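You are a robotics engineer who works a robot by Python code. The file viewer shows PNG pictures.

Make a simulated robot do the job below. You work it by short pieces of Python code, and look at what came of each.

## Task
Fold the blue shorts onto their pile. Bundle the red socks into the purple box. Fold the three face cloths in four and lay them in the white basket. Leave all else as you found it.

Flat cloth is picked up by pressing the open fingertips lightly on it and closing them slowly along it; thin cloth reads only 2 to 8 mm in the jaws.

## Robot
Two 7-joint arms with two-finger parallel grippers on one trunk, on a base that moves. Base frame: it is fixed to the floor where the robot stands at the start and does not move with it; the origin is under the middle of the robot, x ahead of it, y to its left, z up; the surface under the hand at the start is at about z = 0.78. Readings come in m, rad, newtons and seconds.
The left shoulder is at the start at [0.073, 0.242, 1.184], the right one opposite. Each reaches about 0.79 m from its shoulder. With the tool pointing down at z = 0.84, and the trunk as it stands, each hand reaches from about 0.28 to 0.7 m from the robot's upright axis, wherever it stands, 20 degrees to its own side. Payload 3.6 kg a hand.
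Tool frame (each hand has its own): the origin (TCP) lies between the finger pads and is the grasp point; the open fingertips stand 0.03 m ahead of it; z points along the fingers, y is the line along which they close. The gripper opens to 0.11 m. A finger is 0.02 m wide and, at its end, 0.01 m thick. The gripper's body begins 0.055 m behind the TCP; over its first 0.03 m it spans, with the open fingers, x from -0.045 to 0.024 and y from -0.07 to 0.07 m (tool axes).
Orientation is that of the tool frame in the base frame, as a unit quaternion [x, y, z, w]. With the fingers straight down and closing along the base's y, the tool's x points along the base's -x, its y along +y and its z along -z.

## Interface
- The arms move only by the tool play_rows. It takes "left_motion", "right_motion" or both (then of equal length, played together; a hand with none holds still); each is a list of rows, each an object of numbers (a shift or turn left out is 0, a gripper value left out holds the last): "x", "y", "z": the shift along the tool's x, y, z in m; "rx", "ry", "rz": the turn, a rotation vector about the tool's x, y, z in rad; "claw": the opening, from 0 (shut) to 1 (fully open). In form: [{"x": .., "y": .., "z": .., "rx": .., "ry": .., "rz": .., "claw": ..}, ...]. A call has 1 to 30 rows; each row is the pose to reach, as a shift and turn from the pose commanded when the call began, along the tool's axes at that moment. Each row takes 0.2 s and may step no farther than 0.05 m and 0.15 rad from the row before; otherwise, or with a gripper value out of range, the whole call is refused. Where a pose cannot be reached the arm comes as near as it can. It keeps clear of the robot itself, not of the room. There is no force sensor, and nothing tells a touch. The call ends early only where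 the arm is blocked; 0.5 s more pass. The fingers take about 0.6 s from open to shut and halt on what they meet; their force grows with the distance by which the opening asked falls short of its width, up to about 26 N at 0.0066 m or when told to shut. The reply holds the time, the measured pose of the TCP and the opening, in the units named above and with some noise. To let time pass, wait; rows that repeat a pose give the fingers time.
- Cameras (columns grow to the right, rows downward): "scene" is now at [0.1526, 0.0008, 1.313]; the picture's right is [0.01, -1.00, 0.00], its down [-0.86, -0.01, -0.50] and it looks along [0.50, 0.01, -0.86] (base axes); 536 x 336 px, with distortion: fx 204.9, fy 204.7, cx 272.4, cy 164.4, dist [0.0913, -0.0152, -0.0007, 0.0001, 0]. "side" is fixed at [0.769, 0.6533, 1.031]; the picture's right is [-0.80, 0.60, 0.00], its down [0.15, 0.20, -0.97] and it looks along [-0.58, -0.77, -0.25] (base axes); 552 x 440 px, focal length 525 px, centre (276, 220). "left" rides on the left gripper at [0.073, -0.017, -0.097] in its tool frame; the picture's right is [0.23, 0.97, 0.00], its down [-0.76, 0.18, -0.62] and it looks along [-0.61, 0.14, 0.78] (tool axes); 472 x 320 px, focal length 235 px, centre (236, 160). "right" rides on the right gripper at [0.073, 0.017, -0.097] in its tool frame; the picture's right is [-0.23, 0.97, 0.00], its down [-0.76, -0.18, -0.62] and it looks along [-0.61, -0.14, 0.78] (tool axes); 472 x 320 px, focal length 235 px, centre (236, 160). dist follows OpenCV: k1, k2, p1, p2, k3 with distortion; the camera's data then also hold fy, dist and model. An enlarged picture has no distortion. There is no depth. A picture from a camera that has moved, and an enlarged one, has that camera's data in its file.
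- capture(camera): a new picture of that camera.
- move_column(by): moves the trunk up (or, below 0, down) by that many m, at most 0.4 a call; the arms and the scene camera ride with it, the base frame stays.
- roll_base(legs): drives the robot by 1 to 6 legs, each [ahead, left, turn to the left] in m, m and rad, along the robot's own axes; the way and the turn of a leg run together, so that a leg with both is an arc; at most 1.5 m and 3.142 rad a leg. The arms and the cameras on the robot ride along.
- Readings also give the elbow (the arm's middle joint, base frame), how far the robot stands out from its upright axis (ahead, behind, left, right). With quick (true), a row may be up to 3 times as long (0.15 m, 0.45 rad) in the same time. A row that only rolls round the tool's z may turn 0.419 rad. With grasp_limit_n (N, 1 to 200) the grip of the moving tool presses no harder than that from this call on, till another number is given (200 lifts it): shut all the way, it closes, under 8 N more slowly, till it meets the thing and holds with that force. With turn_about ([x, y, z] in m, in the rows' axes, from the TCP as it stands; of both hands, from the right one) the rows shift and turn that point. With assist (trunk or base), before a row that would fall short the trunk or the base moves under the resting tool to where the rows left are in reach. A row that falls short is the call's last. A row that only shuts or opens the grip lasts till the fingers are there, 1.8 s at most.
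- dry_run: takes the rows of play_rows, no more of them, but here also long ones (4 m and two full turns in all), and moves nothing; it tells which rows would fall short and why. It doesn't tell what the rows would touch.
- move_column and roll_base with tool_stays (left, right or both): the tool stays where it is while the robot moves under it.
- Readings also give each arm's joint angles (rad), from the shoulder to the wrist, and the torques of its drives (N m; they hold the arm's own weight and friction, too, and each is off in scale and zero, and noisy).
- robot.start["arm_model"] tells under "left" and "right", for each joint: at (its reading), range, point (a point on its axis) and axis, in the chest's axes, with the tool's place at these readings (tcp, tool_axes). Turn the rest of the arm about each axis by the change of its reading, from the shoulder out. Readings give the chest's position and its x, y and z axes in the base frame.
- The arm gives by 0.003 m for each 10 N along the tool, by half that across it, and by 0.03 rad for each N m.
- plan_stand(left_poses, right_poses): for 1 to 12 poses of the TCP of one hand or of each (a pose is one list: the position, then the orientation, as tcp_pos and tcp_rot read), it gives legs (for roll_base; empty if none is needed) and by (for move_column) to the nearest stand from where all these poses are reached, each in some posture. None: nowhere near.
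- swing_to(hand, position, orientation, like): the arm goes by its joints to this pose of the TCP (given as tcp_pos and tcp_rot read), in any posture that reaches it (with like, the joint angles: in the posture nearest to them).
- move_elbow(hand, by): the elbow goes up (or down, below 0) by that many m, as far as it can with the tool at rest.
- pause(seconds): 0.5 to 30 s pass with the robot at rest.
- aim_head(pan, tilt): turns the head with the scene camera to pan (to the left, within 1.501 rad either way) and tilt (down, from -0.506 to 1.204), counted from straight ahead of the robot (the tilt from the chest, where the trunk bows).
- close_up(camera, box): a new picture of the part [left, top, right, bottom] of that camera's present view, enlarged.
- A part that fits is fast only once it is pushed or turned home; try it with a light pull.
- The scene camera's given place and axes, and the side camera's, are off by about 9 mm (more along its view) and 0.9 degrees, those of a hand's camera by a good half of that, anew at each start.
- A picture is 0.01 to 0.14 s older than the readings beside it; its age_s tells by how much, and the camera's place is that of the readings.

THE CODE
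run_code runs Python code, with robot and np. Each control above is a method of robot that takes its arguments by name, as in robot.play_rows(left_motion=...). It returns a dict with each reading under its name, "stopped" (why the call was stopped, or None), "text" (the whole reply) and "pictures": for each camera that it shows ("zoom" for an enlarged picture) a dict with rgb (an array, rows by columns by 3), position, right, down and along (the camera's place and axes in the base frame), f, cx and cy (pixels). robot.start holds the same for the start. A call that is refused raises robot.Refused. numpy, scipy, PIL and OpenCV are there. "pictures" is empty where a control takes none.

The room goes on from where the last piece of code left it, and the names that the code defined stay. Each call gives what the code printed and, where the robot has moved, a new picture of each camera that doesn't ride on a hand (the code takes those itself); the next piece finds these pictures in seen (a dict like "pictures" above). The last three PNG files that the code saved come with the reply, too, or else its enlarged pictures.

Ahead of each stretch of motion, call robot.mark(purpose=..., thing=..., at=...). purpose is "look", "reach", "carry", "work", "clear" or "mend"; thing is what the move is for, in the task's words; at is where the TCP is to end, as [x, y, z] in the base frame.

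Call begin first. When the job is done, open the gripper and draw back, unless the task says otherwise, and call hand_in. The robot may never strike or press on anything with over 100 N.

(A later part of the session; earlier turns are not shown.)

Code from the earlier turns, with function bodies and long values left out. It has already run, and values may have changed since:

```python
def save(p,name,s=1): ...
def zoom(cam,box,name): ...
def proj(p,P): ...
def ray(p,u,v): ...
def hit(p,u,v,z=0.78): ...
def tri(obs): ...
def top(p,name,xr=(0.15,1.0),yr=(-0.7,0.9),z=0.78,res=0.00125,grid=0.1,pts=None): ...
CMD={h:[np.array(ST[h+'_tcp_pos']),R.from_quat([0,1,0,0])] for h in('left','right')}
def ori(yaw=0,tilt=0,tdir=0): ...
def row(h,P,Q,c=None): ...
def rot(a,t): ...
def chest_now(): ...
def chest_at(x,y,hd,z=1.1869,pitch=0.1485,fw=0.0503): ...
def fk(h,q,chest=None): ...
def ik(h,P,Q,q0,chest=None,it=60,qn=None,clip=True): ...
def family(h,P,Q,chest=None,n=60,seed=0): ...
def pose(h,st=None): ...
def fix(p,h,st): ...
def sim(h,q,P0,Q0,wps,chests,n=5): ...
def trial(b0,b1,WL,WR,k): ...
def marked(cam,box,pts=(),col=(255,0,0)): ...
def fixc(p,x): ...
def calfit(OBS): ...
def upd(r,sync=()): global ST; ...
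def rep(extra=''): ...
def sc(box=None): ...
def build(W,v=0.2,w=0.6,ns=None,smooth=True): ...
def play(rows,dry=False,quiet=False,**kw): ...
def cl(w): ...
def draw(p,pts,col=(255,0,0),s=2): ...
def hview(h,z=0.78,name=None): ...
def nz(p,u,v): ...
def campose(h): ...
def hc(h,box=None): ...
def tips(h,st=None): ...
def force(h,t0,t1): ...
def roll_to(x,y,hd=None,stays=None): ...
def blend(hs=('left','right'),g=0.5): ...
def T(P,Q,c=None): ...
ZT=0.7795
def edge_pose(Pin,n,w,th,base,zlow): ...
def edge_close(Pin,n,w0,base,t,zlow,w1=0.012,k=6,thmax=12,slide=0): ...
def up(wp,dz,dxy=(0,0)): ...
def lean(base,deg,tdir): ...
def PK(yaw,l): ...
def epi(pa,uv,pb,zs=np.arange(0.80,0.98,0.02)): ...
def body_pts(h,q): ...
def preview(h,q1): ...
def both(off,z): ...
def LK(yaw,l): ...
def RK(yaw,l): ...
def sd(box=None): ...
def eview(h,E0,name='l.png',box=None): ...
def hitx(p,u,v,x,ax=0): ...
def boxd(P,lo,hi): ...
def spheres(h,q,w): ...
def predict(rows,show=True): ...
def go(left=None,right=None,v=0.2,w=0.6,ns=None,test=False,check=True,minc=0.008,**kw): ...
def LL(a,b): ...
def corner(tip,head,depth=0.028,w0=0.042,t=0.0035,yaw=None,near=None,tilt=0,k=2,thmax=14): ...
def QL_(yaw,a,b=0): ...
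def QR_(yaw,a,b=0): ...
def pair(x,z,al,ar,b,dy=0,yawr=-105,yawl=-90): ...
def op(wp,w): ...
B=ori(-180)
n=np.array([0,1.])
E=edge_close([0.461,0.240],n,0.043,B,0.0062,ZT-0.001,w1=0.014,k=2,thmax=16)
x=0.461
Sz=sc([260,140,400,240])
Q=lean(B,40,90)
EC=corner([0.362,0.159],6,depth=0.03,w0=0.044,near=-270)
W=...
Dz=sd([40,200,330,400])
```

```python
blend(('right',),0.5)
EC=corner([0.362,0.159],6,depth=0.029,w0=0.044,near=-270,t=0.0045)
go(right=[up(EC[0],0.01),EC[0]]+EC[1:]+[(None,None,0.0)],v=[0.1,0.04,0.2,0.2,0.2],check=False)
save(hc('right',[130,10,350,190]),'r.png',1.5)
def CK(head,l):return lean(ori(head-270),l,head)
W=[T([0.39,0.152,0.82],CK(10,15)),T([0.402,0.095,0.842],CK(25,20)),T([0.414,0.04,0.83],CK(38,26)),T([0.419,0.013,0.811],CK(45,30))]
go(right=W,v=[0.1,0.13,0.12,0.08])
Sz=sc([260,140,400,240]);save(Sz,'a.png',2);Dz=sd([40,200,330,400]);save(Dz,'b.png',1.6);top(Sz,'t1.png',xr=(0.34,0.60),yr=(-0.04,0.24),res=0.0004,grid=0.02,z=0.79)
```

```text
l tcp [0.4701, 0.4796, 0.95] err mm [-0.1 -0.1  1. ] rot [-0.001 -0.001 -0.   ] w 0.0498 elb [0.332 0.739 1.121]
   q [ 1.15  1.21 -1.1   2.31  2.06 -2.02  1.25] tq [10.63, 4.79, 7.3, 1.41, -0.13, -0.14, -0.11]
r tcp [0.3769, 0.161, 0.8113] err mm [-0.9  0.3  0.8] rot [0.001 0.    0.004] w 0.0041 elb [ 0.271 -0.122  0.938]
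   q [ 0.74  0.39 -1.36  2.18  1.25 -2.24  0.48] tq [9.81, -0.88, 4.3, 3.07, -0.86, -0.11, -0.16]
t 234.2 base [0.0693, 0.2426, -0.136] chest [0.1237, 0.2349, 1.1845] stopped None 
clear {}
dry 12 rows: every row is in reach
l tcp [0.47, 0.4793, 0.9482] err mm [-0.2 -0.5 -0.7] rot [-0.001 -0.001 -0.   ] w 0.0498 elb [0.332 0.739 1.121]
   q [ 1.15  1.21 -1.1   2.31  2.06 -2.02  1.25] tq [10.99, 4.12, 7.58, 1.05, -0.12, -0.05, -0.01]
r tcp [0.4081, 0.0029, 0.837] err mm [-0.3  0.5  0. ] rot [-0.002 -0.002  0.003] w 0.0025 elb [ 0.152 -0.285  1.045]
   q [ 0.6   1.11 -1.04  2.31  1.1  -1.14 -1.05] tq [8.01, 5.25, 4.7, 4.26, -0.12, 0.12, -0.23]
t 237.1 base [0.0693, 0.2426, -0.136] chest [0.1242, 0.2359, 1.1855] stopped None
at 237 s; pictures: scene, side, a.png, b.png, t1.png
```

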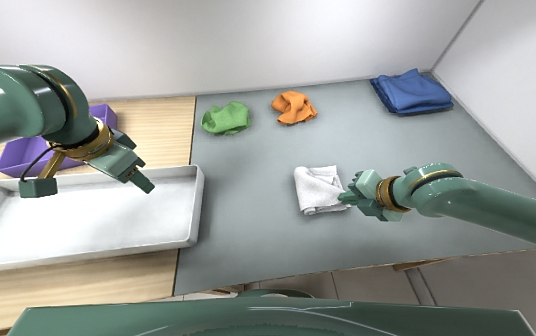

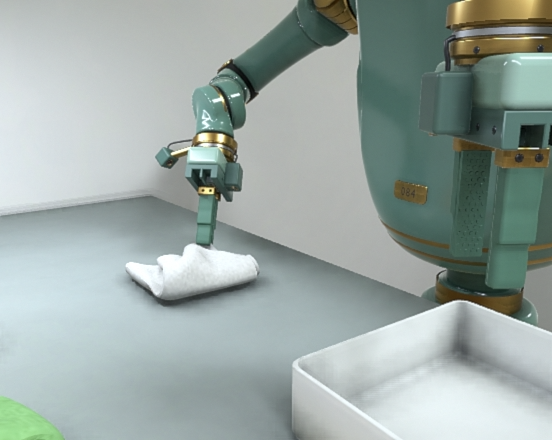

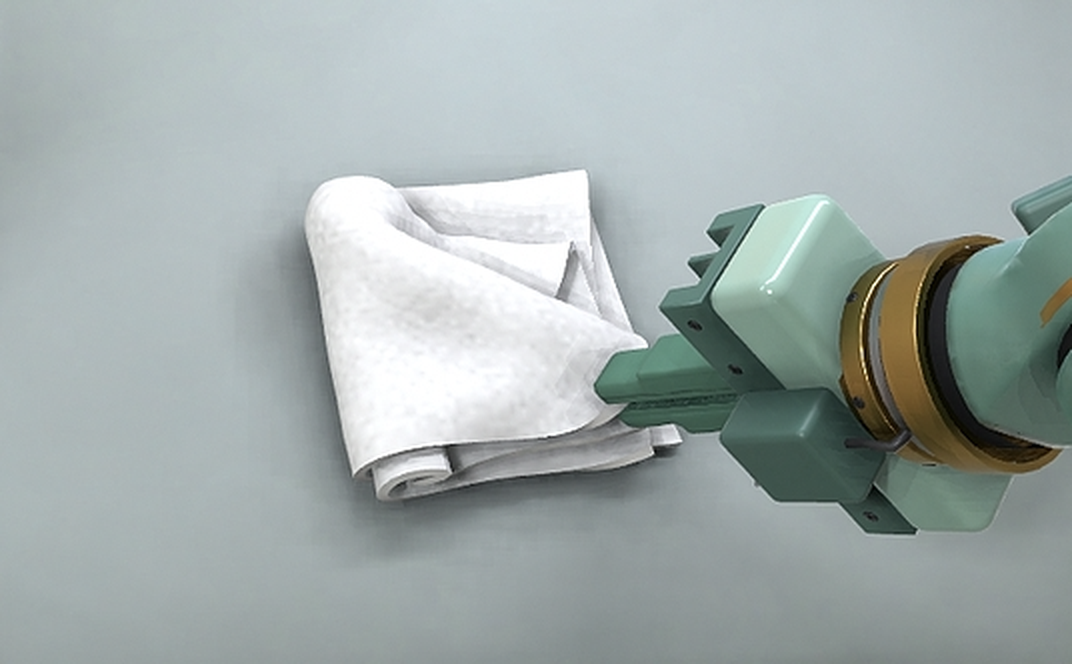

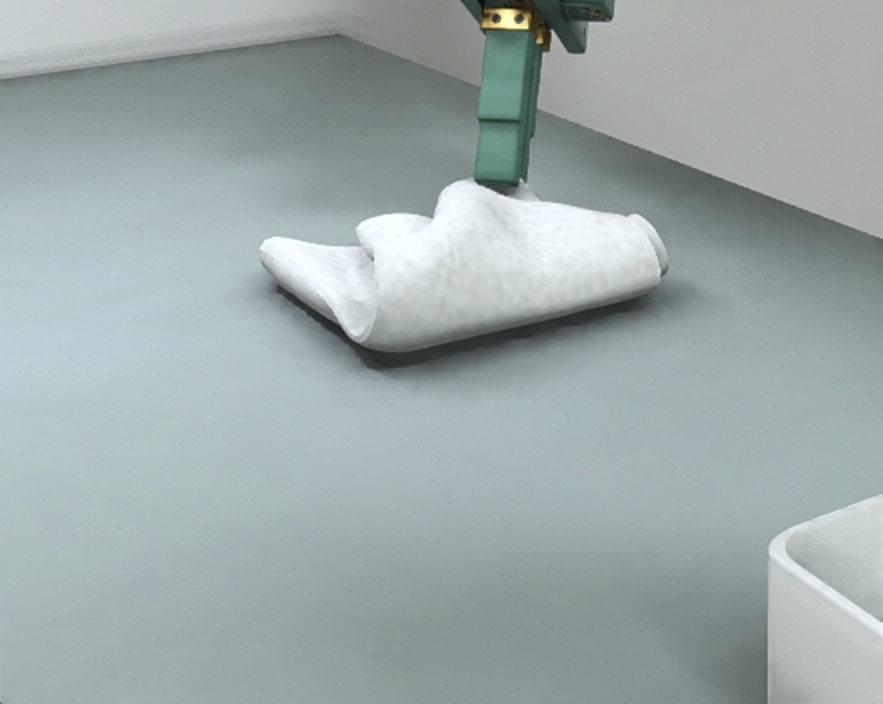

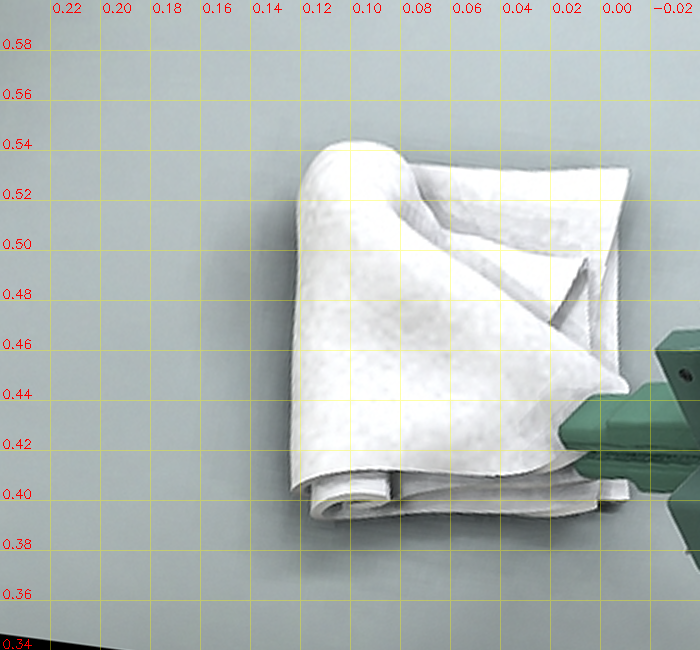

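```python
save(sc([285,158,365,222]),'a.png',2);save(sd([115,225,275,315]),'b.png',2);save(hc('right',[80,0,400,200]),'c.png',2)
```

```text
at 237 s; pictures: a.png, b.png, c.png
```

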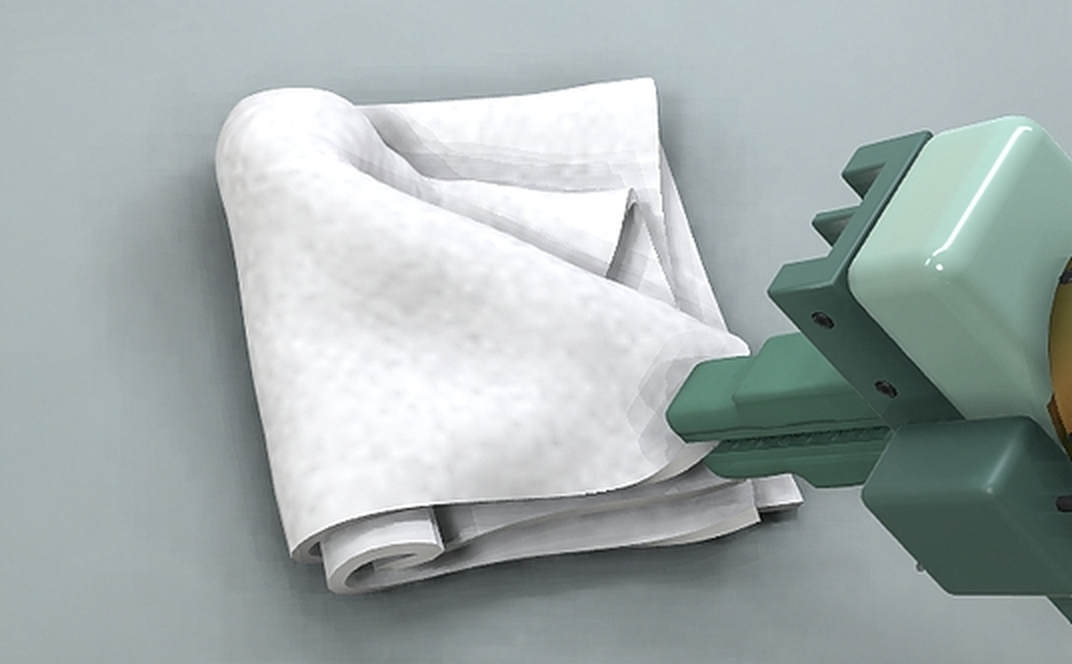

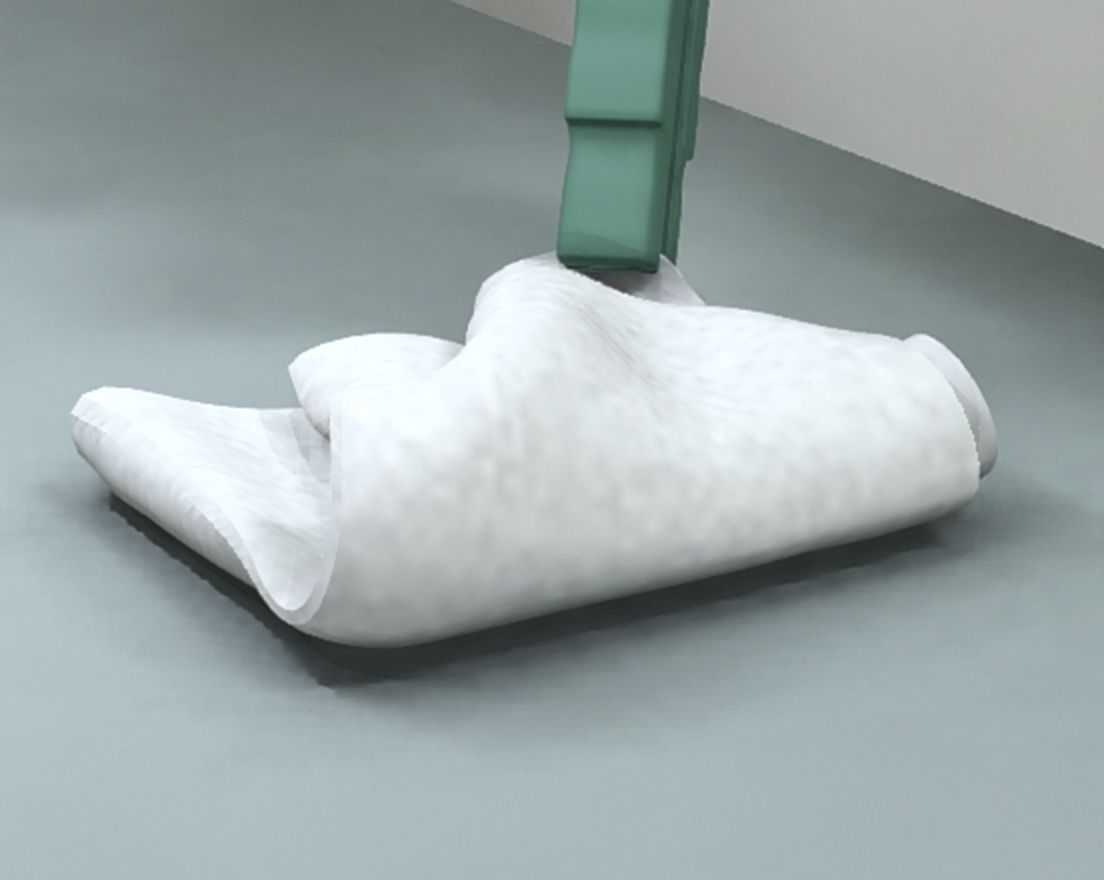

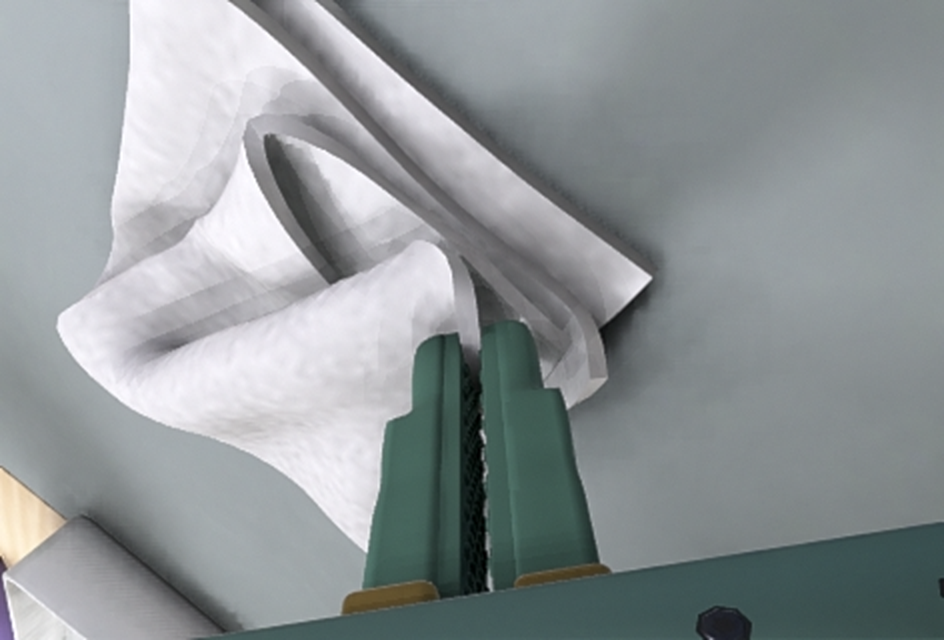

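```python
robot.mark(purpose='mend',thing='face cloths',at=[0.42,0.0,0.835])
W=[T([0.42,0.03,0.865],CK(45,22)),T([0.435,0.07,0.905],CK(55,10)),T([0.47,0.075,0.895],CK(75,5))]
go(right=W,v=0.1)
save(sc([275,135,385,225]),'a.png',2);save(sd([105,190,295,325]),'b.png',1.8);save(hc('right'),'c.png',2)
```

```text
clear {}
dry 10 rows: every row is in reach
l tcp [0.4702, 0.4794, 0.9482] err mm [-0.  -0.4 -0.7] rot [-0.001 -0.001 -0.   ] w 0.0498 elb [0.332 0.739 1.121]
   q [ 1.15  1.21 -1.1   2.31  2.06 -2.02  1.25] tq [10.85, 4.21, 7.63, 1.16, -0.09, 0.0, -0.2]
r tcp [0.4686, 0.0733, 0.9235] err mm [-0.7  0.8 -1.4] rot [0.006 0.002 0.005] w 0.0025 elb [ 0.329 -0.197  1.061]
   q [ 1.22  0.61 -1.22  2.04  1.96 -2.1  -0.99] tq [13.84, 1.0, 5.99, 2.72, 0.04, 0.01, -0.19]
t 239.7 base [0.0693, 0.2426, -0.136] chest [0.1242, 0.236, 1.1858] stopped None
at 240 s; pictures: scene, side, a.png, b.png, c.png
```

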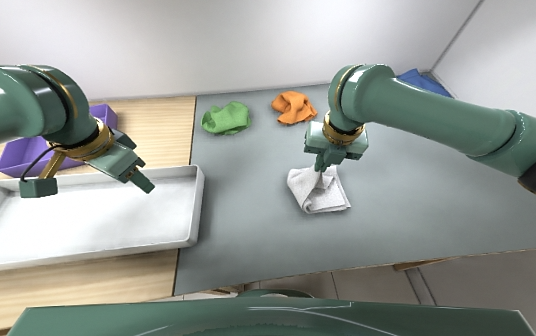

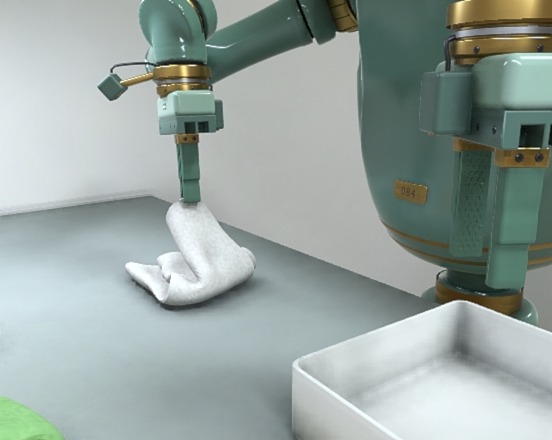

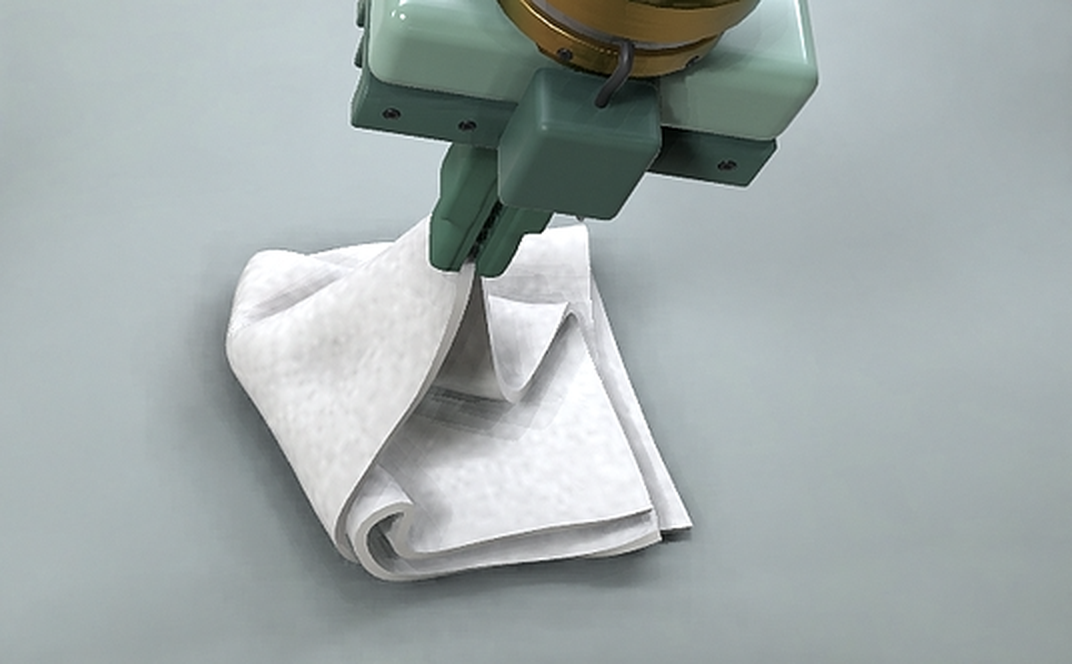

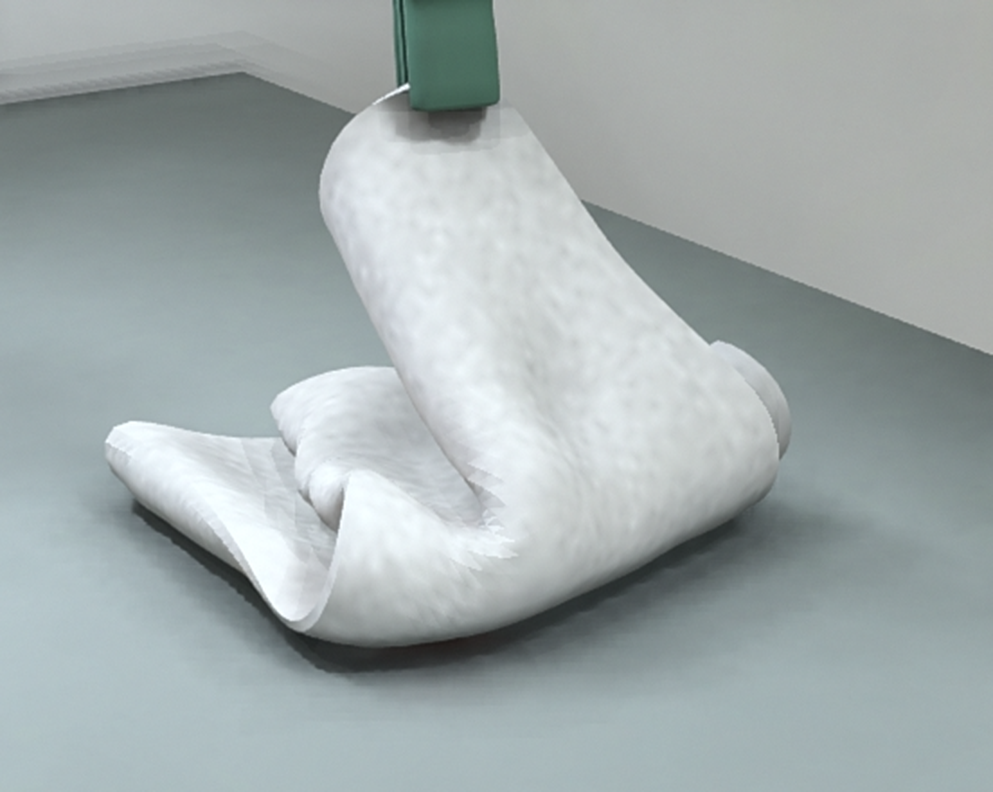

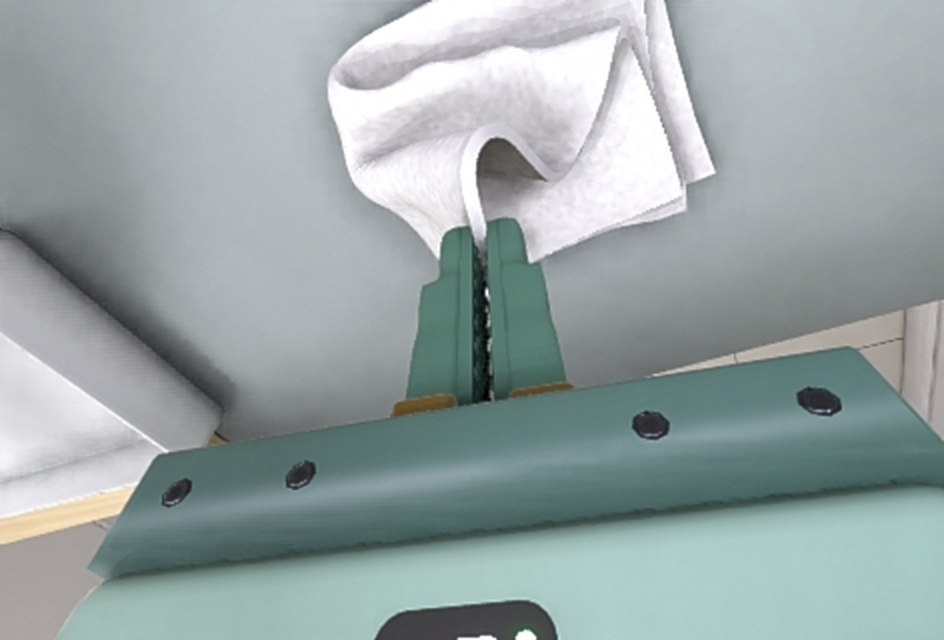

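```python
rep()
import inspect
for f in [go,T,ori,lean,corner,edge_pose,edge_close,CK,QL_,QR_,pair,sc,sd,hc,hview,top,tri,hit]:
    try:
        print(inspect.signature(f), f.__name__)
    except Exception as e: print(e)
p1=sc([150,40,400,290]); save(p1,'a.png',1)
p2=sd([100,150,450,400]); save(p2,'b.png',1)
p3=hc('right',[0,0,472,320]); save(p3,'c.png',1)
```

```text
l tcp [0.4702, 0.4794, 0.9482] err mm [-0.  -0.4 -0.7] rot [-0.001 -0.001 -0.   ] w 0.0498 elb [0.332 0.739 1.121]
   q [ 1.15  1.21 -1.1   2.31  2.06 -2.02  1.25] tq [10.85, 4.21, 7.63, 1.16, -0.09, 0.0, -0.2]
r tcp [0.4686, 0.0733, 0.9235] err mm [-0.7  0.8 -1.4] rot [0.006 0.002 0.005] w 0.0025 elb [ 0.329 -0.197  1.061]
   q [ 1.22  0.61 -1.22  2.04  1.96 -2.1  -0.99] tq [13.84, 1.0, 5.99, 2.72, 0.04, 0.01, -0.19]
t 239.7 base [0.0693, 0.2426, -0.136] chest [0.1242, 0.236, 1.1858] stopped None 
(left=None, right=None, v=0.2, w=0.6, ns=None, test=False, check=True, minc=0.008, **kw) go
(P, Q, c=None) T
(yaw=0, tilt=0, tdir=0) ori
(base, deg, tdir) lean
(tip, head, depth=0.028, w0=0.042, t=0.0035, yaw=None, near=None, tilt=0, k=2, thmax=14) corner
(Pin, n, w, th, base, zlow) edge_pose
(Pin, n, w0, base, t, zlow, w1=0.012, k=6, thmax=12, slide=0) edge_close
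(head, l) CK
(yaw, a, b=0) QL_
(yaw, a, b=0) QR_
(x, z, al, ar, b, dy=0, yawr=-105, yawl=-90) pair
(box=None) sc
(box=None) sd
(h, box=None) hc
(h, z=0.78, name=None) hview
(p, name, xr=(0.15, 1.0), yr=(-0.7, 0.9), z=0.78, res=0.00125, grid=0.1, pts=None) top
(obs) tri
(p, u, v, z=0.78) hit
at 240 s; pictures: a.png, b.png, c.png
```

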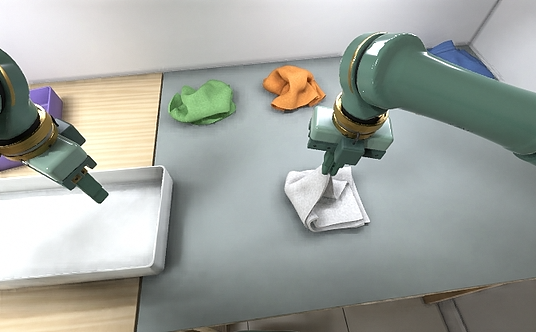

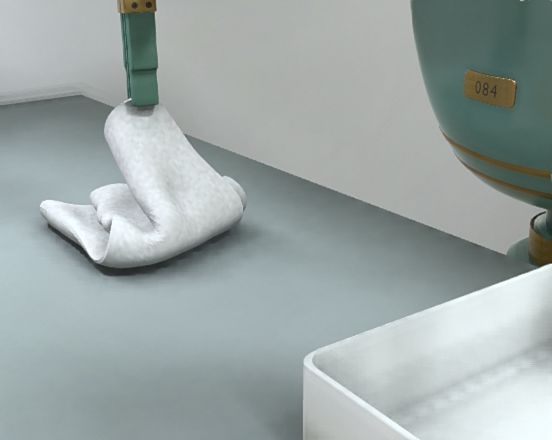

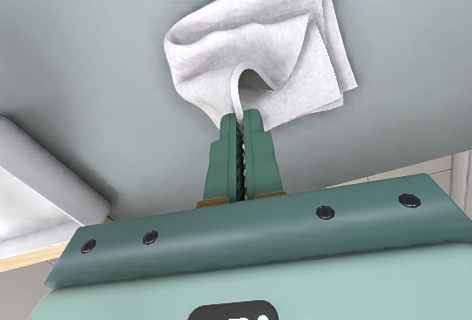

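```python
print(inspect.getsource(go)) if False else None
p1=sc([270,145,390,245]); save(p1,'a.png',2)
p2=sd([110,190,280,330]); save(p2,'b.png',2)
p3=hc('right',[140,0,380,160]); save(p3,'c.png',2)
```

```text
at 240 s; pictures: a.png, b.png, c.png
```

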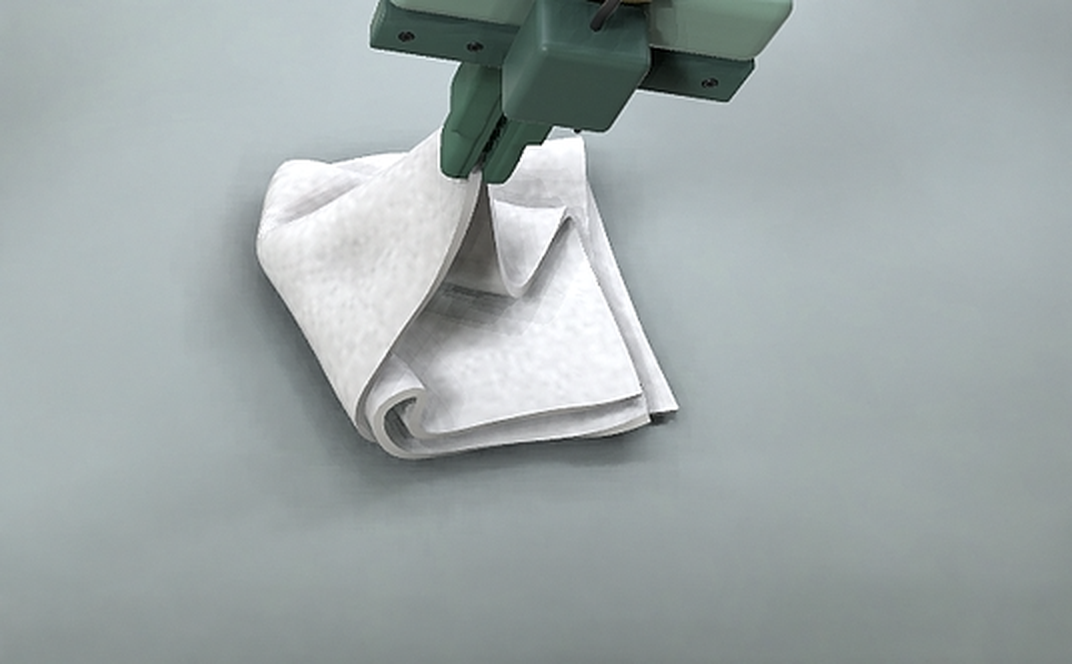

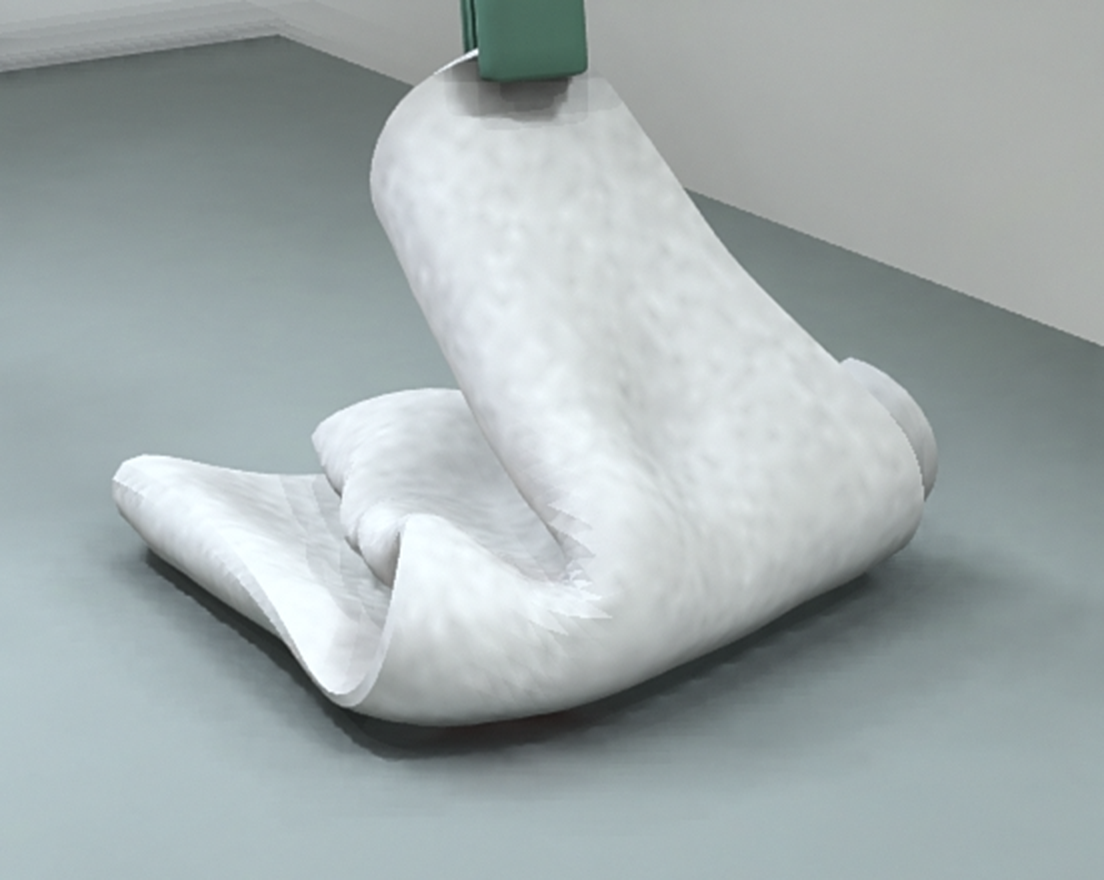

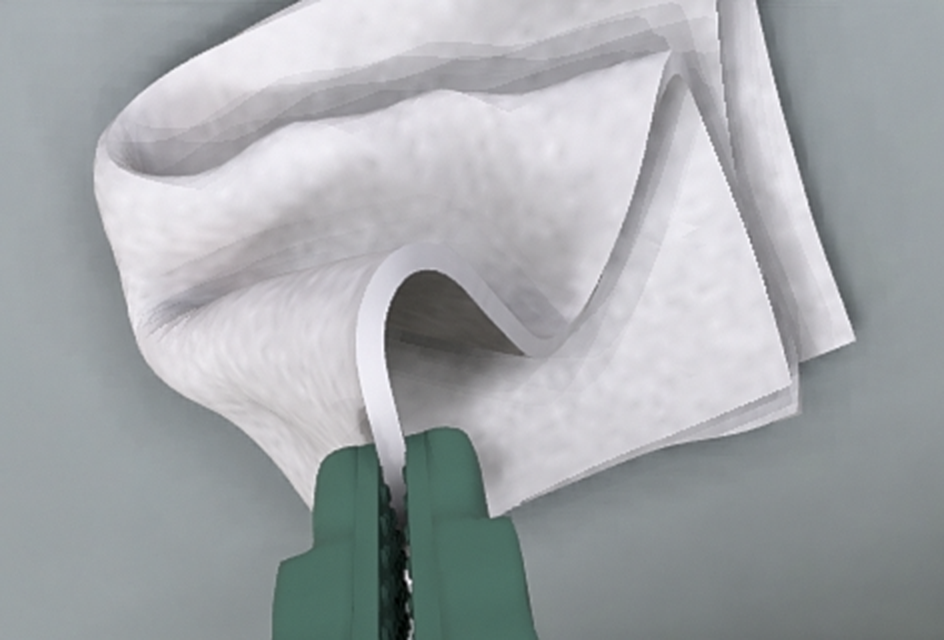

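```python
np.set_printoptions(precision=3,suppress=True)
pts={'c1':((677,410),(853,340)),'c2':((648,425),(800,412)),'c3':((641,393),(789,386)),'fold':((567,210),(676,70)),'V':((515,295),(542,352))}
for k,(a,b) in pts.items():
    print(k, tri([(p1,a[0]/2,a[1]/2),(p3,b[0]/2,b[1]/2)]))
print('M12',hit(p1,583/2,137/2,0.79))
print('C',tri([(p1,285/2,162/2),(p2,400/2,520/2)]))
print('fold',tri([(p1,567/2,210/2),(p2,315/2,432/2)]))
print('M12',tri([(p1,583/2,137/2),(p2,115/2,480/2)]))
print('M41',hit(p1,362/2,435/2,0.795), hit(p1,405/2,390/2,0.81))
Q=CK(75,5); print(type(Q)); 
try: print(Q.as_matrix()); print(CK(45,35).as_matrix())
except Exception as e: print(Q)
print(CMD)
```

```text
c1 (array([ 0.402, -0.015,  0.781]), [0.000505381924321652, 0.0005053819243216746])
c2 (array([0.394, 0.003, 0.792]), [0.0006702004898541052, 0.0006702004898540149])
c3 (array([0.406, 0.004, 0.798]), [0.0002684265675790677, 0.0002684265675790974])
fold (array([0.489, 0.01 , 0.803]), [0.001268473582157469, 0.0012684735821574867])
V (array([0.448, 0.052, 0.816]), [0.003064101575082619, 0.0030641015750826417])
M12 [ 0.532 -0.012  0.79 ]
C (array([0.52 , 0.129, 0.823]), [0.0031928593699078016, 0.0031928593699076563])
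fold (array([0.488, 0.012, 0.804]), [0.0003969129230593547, 0.0003969129230593894])
M12 (array([ 0.526, -0.008,  0.796]), [0.0015742430926223212, 0.0015742430926221583])
M41 [0.405 0.119 0.795] [0.415 0.101 0.81 ]
<class 'scipy.spatial.transform._rotation.Rotation'>
[[ 0.966 -0.258  0.023]
 [-0.259 -0.962  0.084]
 [-0.    -0.087 -0.996]]
[[ 0.707 -0.579  0.406]
 [-0.707 -0.579  0.406]
 [ 0.    -0.574 -0.819]]
{'left': [array([0.47 , 0.48 , 0.949]), Rotation.from_matrix(array([[-0.82 ,  0.572,  0.   ],
                            [ 0.572,  0.82 , -0.003],
                            [-0.002, -0.003, -1.   ]]))], 'right': [array([0.469, 0.072, 0.925]), Rotation.from_matrix(array([[ 0.966, -0.258,  0.023],
                            [-0.259, -0.962,  0.084],
                            [ 0.   , -0.087, -0.996]]))]}
at 240 s; pictures: none, as the robot has not moved
```

```python
robot.mark(purpose="mend",thing="white face cloth",at=[0.405,0.0,0.83])
Qe=CK(52,32)
R=[T([0.440,0.045,0.868],CK(64,18)),T([0.418,0.016,0.806],Qe)]
L=[(np.array([0.47,0.30,0.93]),lean(ori(0),10,90),cl(0.06))]
go(left=L,right=R,test=True)
```

```text
Traceback (most recent call last):
  File "code104", line 4, in <module>
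    L=[(np.array([0.47,0.30,0.93]),lean(ori(0),10,90),cl(0.06))]
                                        ~~~^^^
  File "code5", line 9, in ori
    Rr=R.from_euler('z',yaw,degrees=True)*R.from_quat([0,1,0,0])
       ^^^^^^^^^^^^
AttributeError: 'list' object has no attribute 'from_euler'
at 240 s; pictures: none, as the robot has not moved
```

```python
from scipy.spatial.transform import Rotation as R
Qe=CK(52,32)
WR=[T([0.440,0.045,0.868],CK(64,18)),T([0.418,0.016,0.806],Qe)]
WL=[(np.array([0.47,0.30,0.93]),lean(ori(0),10,90),cl(0.06))]
print(lean(ori(0),10,90).as_matrix())
go(left=WL,right=WR,test=True)
```

```text
[[-1.    -0.     0.   ]
 [ 0.     0.985  0.174]
 [-0.     0.174 -0.985]]
pred l [ 1.48   0.495 -1.531  2.037  2.152 -2.215  2.458] elb [0.47  0.556 1.116] err 0.000 marg 0.21
pred r [ 0.897  0.861 -1.008  2.227  1.673 -1.765 -1.109] elb [ 0.242 -0.247  1.031] err 0.000 marg 0.29
clear {}
dry 6 rows: every row is in reach
at 240 s; pictures: scene, side
```

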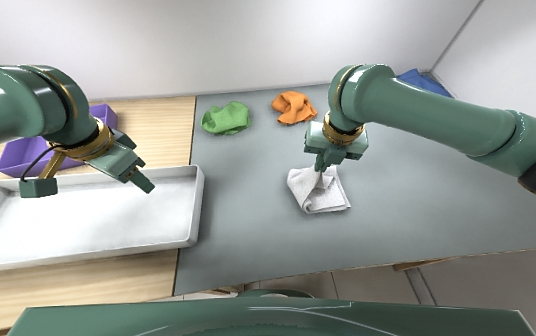

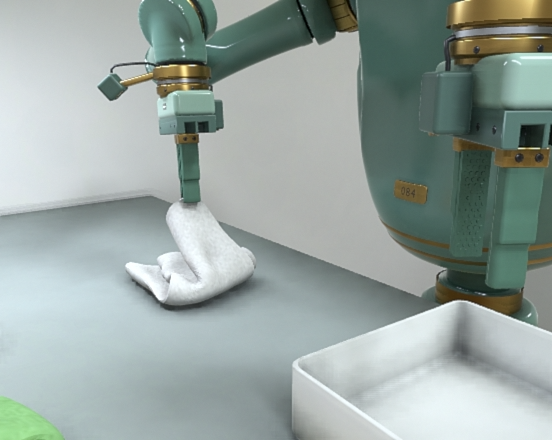

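```python
WR=[T([0.440,0.045,0.868],CK(64,18)),T([0.418,0.016,0.806],Qe)]
WL=[(np.array([0.47,0.29,0.92]),lean(ori(0),15,-90),cl(0.06))]
go(left=WL,right=WR,v=0.12)
robot.mark(purpose="clear",thing="white face cloth",at=[0.38,-0.12,0.93])
zq=Qe.apply([0,0,1])
P0=CMD['right'][0].copy()
go(right=[(P0,Qe,cl(0.018)),(P0-0.04*zq+np.array([0,0,0.003]),Qe,None),(np.array([0.39,-0.13,0.94]),CK(52,15),cl(0.04))],v=0.15)
rep()
p1=sc([270,145,390,245]); save(p1,'a.png',2)
p2=sd([110,190,280,330]); save(p2,'b.png',2)
p3=hc('left',[0,0,472,320]); save(p3,'c.png',2)
```

```text
clear {}
dry 8 rows: every row is in reach
l tcp [0.4691, 0.2913, 0.9189] err mm [-0.9  1.3 -1.1] rot [-0.001  0.001  0.004] w 0.0597 elb [0.422 0.622 1.054]
   q [ 1.16  0.7  -1.22  2.18  1.8  -1.84  2.08] tq [13.36, 1.8, 7.74, 2.43, -0.18, 0.2, -0.18]
r tcp [0.4366, 0.0372, 0.8965] err mm [ 0.7  0.5 -0. ] rot [-0.    -0.005  0.006] w 0.0025 elb [ 0.24  -0.249  1.032]
   q [ 0.9   0.86 -1.01  2.23  1.67 -1.76 -1.11] tq [11.64, 3.04, 5.05, 2.91, 0.1, 0.08, -0.13]
t 241.9 base [0.0693, 0.2426, -0.136] chest [0.1244, 0.2362, 1.1855] stopped None 
clear {}
dry 11 rows: every row is in reach
l tcp [0.4687, 0.2912, 0.9194] err mm [-1.3  1.2 -0.6] rot [-0.001  0.     0.002] w 0.0597 elb [0.417 0.622 1.051]
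   q [ 1.16  0.71 -1.22  2.18  1.8  -1.83  2.08] tq [13.8, 0.8, 7.24, 2.26, -0.01, 0.07, -0.11]
r tcp [0.3901, -0.1307, 0.9387] err mm [ 0.1 -0.7 -1.3] rot [ 0.003 -0.002 -0.001] w 0.0403 elb [ 0.115 -0.318  1.153]
   q [ 0.72  1.48 -0.76  2.28  1.88 -1.46 -1.43] tq [7.83, 8.03, 5.98, 1.28, 0.06, 0.04, -0.23]
t 244.6 base [0.0693, 0.2426, -0.136] chest [0.1242, 0.2356, 1.1855] stopped None 
l tcp [0.4687, 0.2912, 0.9194] err mm [-1.3  1.2 -0.6] rot [-0.001  0.     0.002] w 0.0597 elb [0.417 0.622 1.051]
   q [ 1.16  0.71 -1.22  2.18  1.8  -1.83  2.08] tq [13.8, 0.8, 7.24, 2.26, -0.01, 0.07, -0.11]
r tcp [0.3901, -0.1307, 0.9387] err mm [ 0.1 -0.7 -1.3] rot [ 0.003 -0.002 -0.001] w 0.0403 elb [ 0.115 -0.318  1.153]
   q [ 0.72  1.48 -0.76  2.28  1.88 -1.46 -1.43] tq [7.83, 8.03, 5.98, 1.28, 0.06, 0.04, -0.23]
t 244.6 base [0.0693, 0.2426, -0.136] chest [0.1242, 0.2356, 1.1855] stopped None
at 245 s; pictures: scene, side, a.png, b.png, c.png
```

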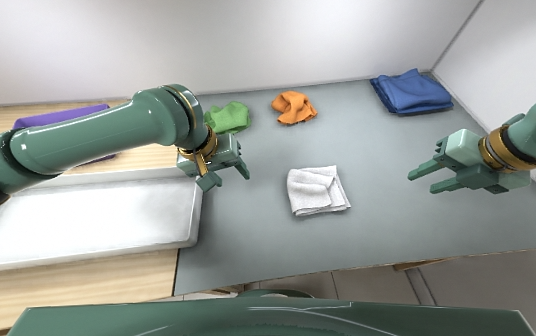

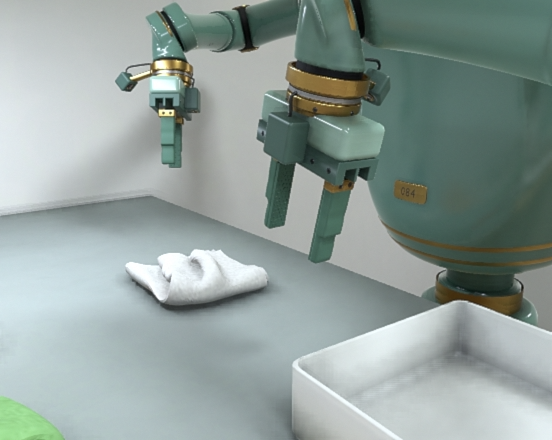

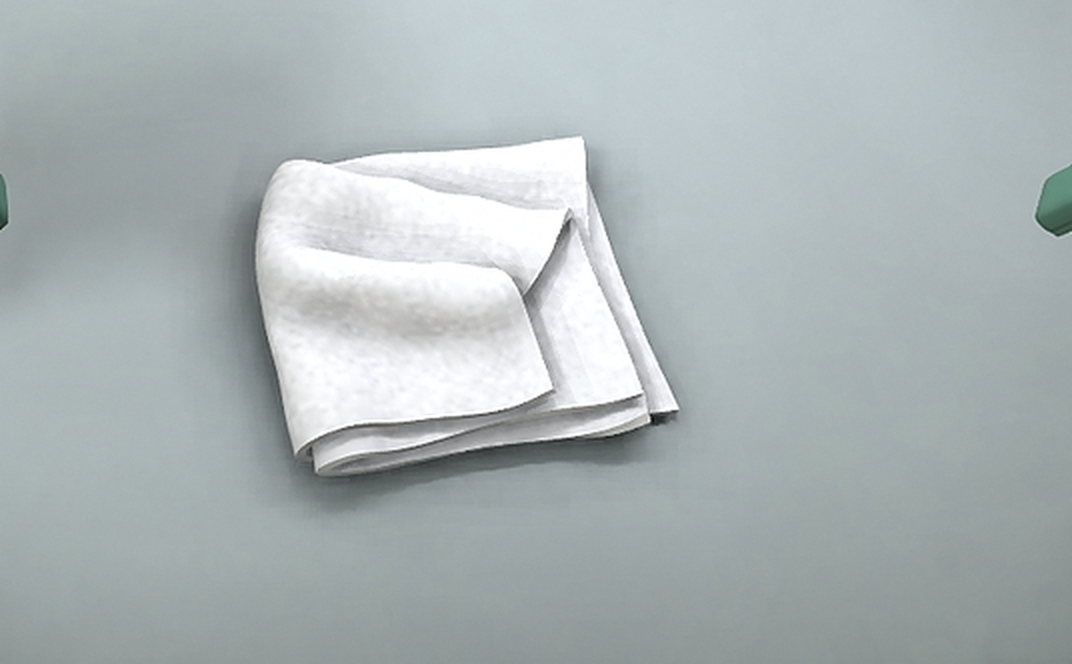

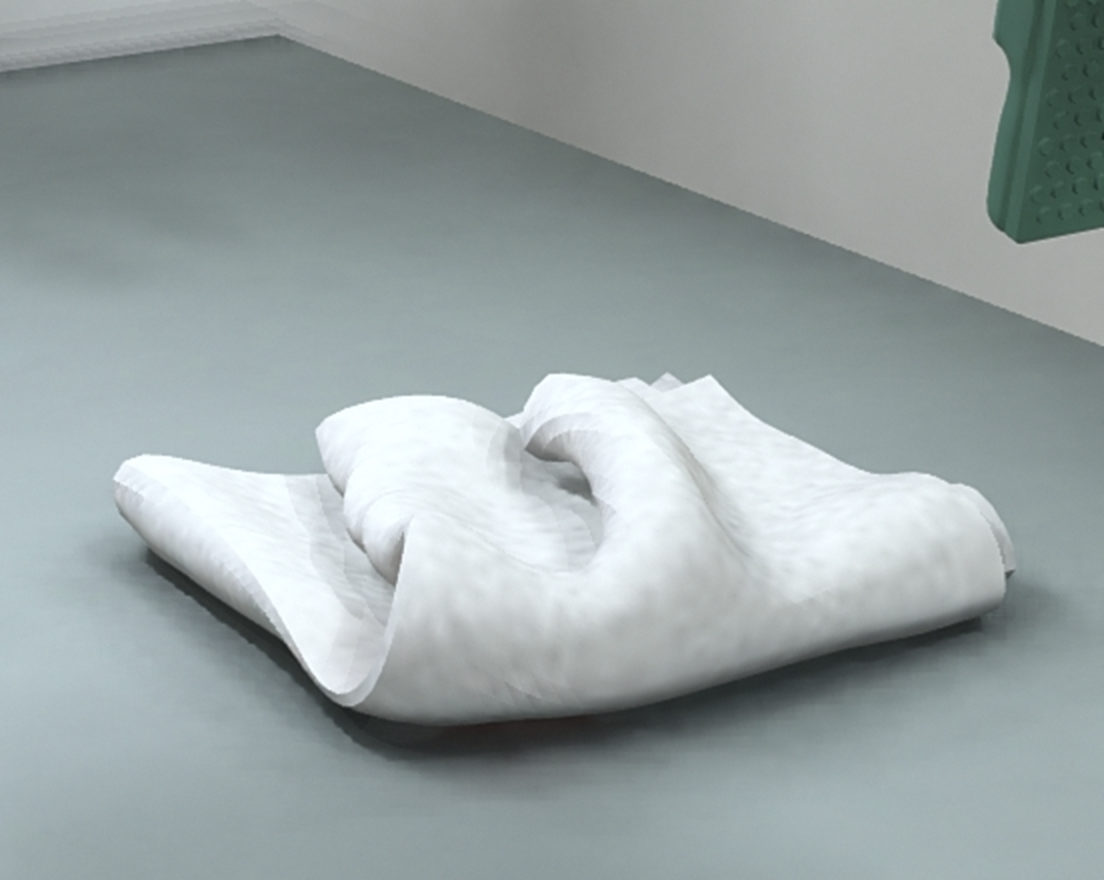

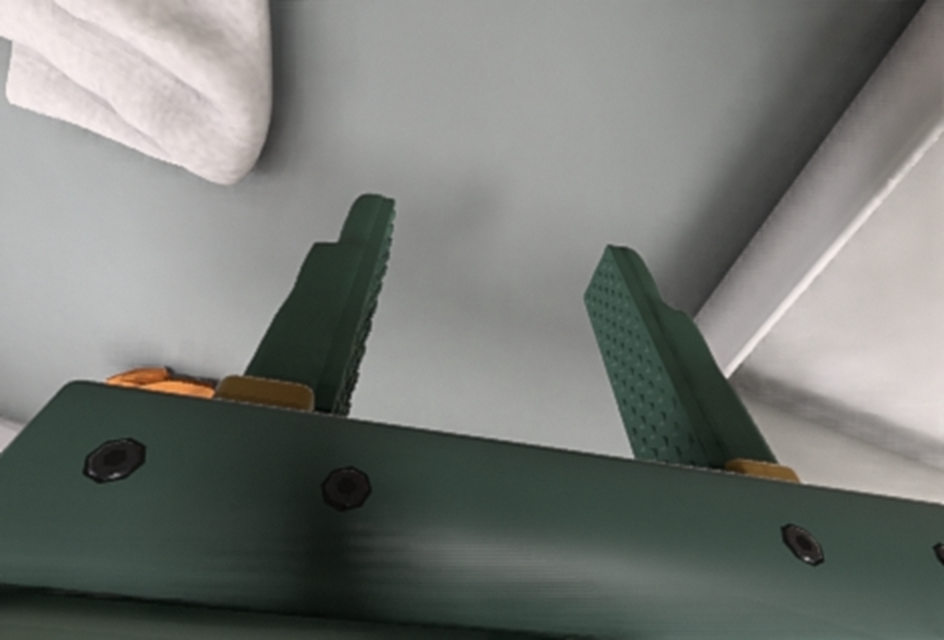

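```python
robot.mark(purpose="mend",thing="white face cloth",at=[0.478,0.055,0.821])
Qp=ori(-300)
go(right=[T([0.44,-0.04,0.89],ori(-260)),T([0.478,0.055,0.852],Qp,cl(0.03))],v=0.18,w=0.9)
p1=sc([270,145,390,245]); save(p1,'a.png',2)
p3=hc('right',[100,0,380,200]); save(p3,'c.png',2)
t3=top(p3,'b.png',xr=(0.38,0.56),yr=(-0.04,0.16),z=0.81,res=0.00025,grid=0.02)
```

```text
clear {}
dry 9 rows: every row is in reach
Traceback (most recent call last):
  File "code107", line 3, in <module>
    go(right=[T([0.44,-0.04,0.89],ori(-260)),T([0.478,0.055,0.852],Qp,cl(0.03))],v=0.18,w=0.9)
    ~~^^^^^^^^^^^^^^^^^^^^^^^^^^^^^^^^^^^^^^^^^^^^^^^^^^^^^^^^^^^^^^^^^^^^^^^^^^^^^^^^^^^^^^^^
  File "code78", line 48, in go
    return play(rows,**kw)
  File "code17", line 32, in play
    r=robot.play_rows(**{h+'_motion':[row(h,*x) for x in rows[h][s:s+sz]] for h in hs},**kw);upd(r)
Refused: row 1 steps farther than a row can; nothing moved
at 245 s; pictures: scene, side
```

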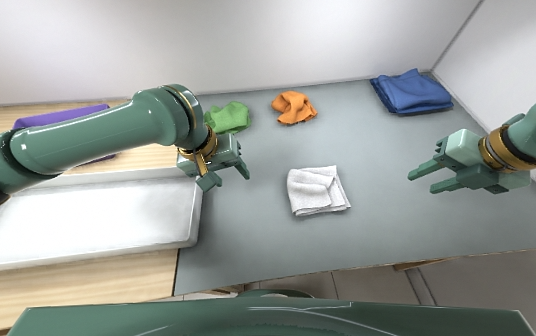

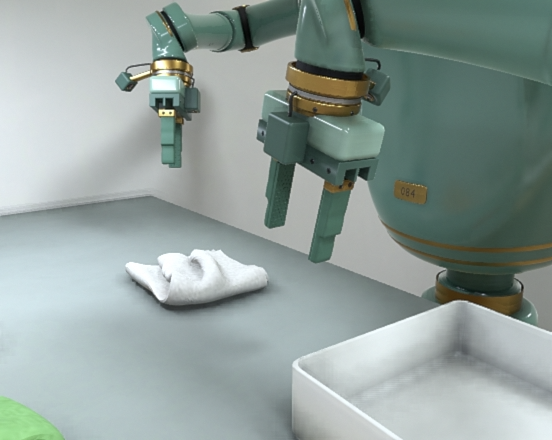

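```python
go(right=[T([0.44,-0.04,0.89],ori(-260)),T([0.478,0.055,0.852],Qp,cl(0.03))],v=0.18,w=0.68)
p1=sc([270,145,390,245]); save(p1,'a.png',2)
p3=hc('right',[100,0,380,200]); save(p3,'c.png',2)
t3=top(p3,'b.png',xr=(0.38,0.56),yr=(-0.04,0.16),z=0.81,res=0.00025,grid=0.02)
```

```text
clear {}
dry 12 rows: every row is in reach
l tcp [0.4688, 0.2913, 0.9194] err mm [-1.2  1.3 -0.6] rot [-0.001  0.     0.002] w 0.0597 elb [0.42  0.619 1.055]
   q [ 1.16  0.7  -1.22  2.18  1.8  -1.83  2.08] tq [13.91, 2.36, 7.5, 2.54, -0.14, 0.13, -0.06]
r tcp [0.4768, 0.054, 0.8828] err mm [-1.2 -1.   0.8] rot [ 0.004 -0.002  0.   ] w 0.0301 elb [ 0.328 -0.194  1.048]
   q [ 1.19  0.61 -1.29  1.95  1.85 -2.07  0.77] tq [13.95, 0.6, 6.01, 2.37, -0.02, 0.01, -0.21]
t 247.9 base [0.0693, 0.2426, -0.136] chest [0.1243, 0.2359, 1.1858] stopped None
at 248 s; pictures: scene, side, a.png, c.png, b.png
```

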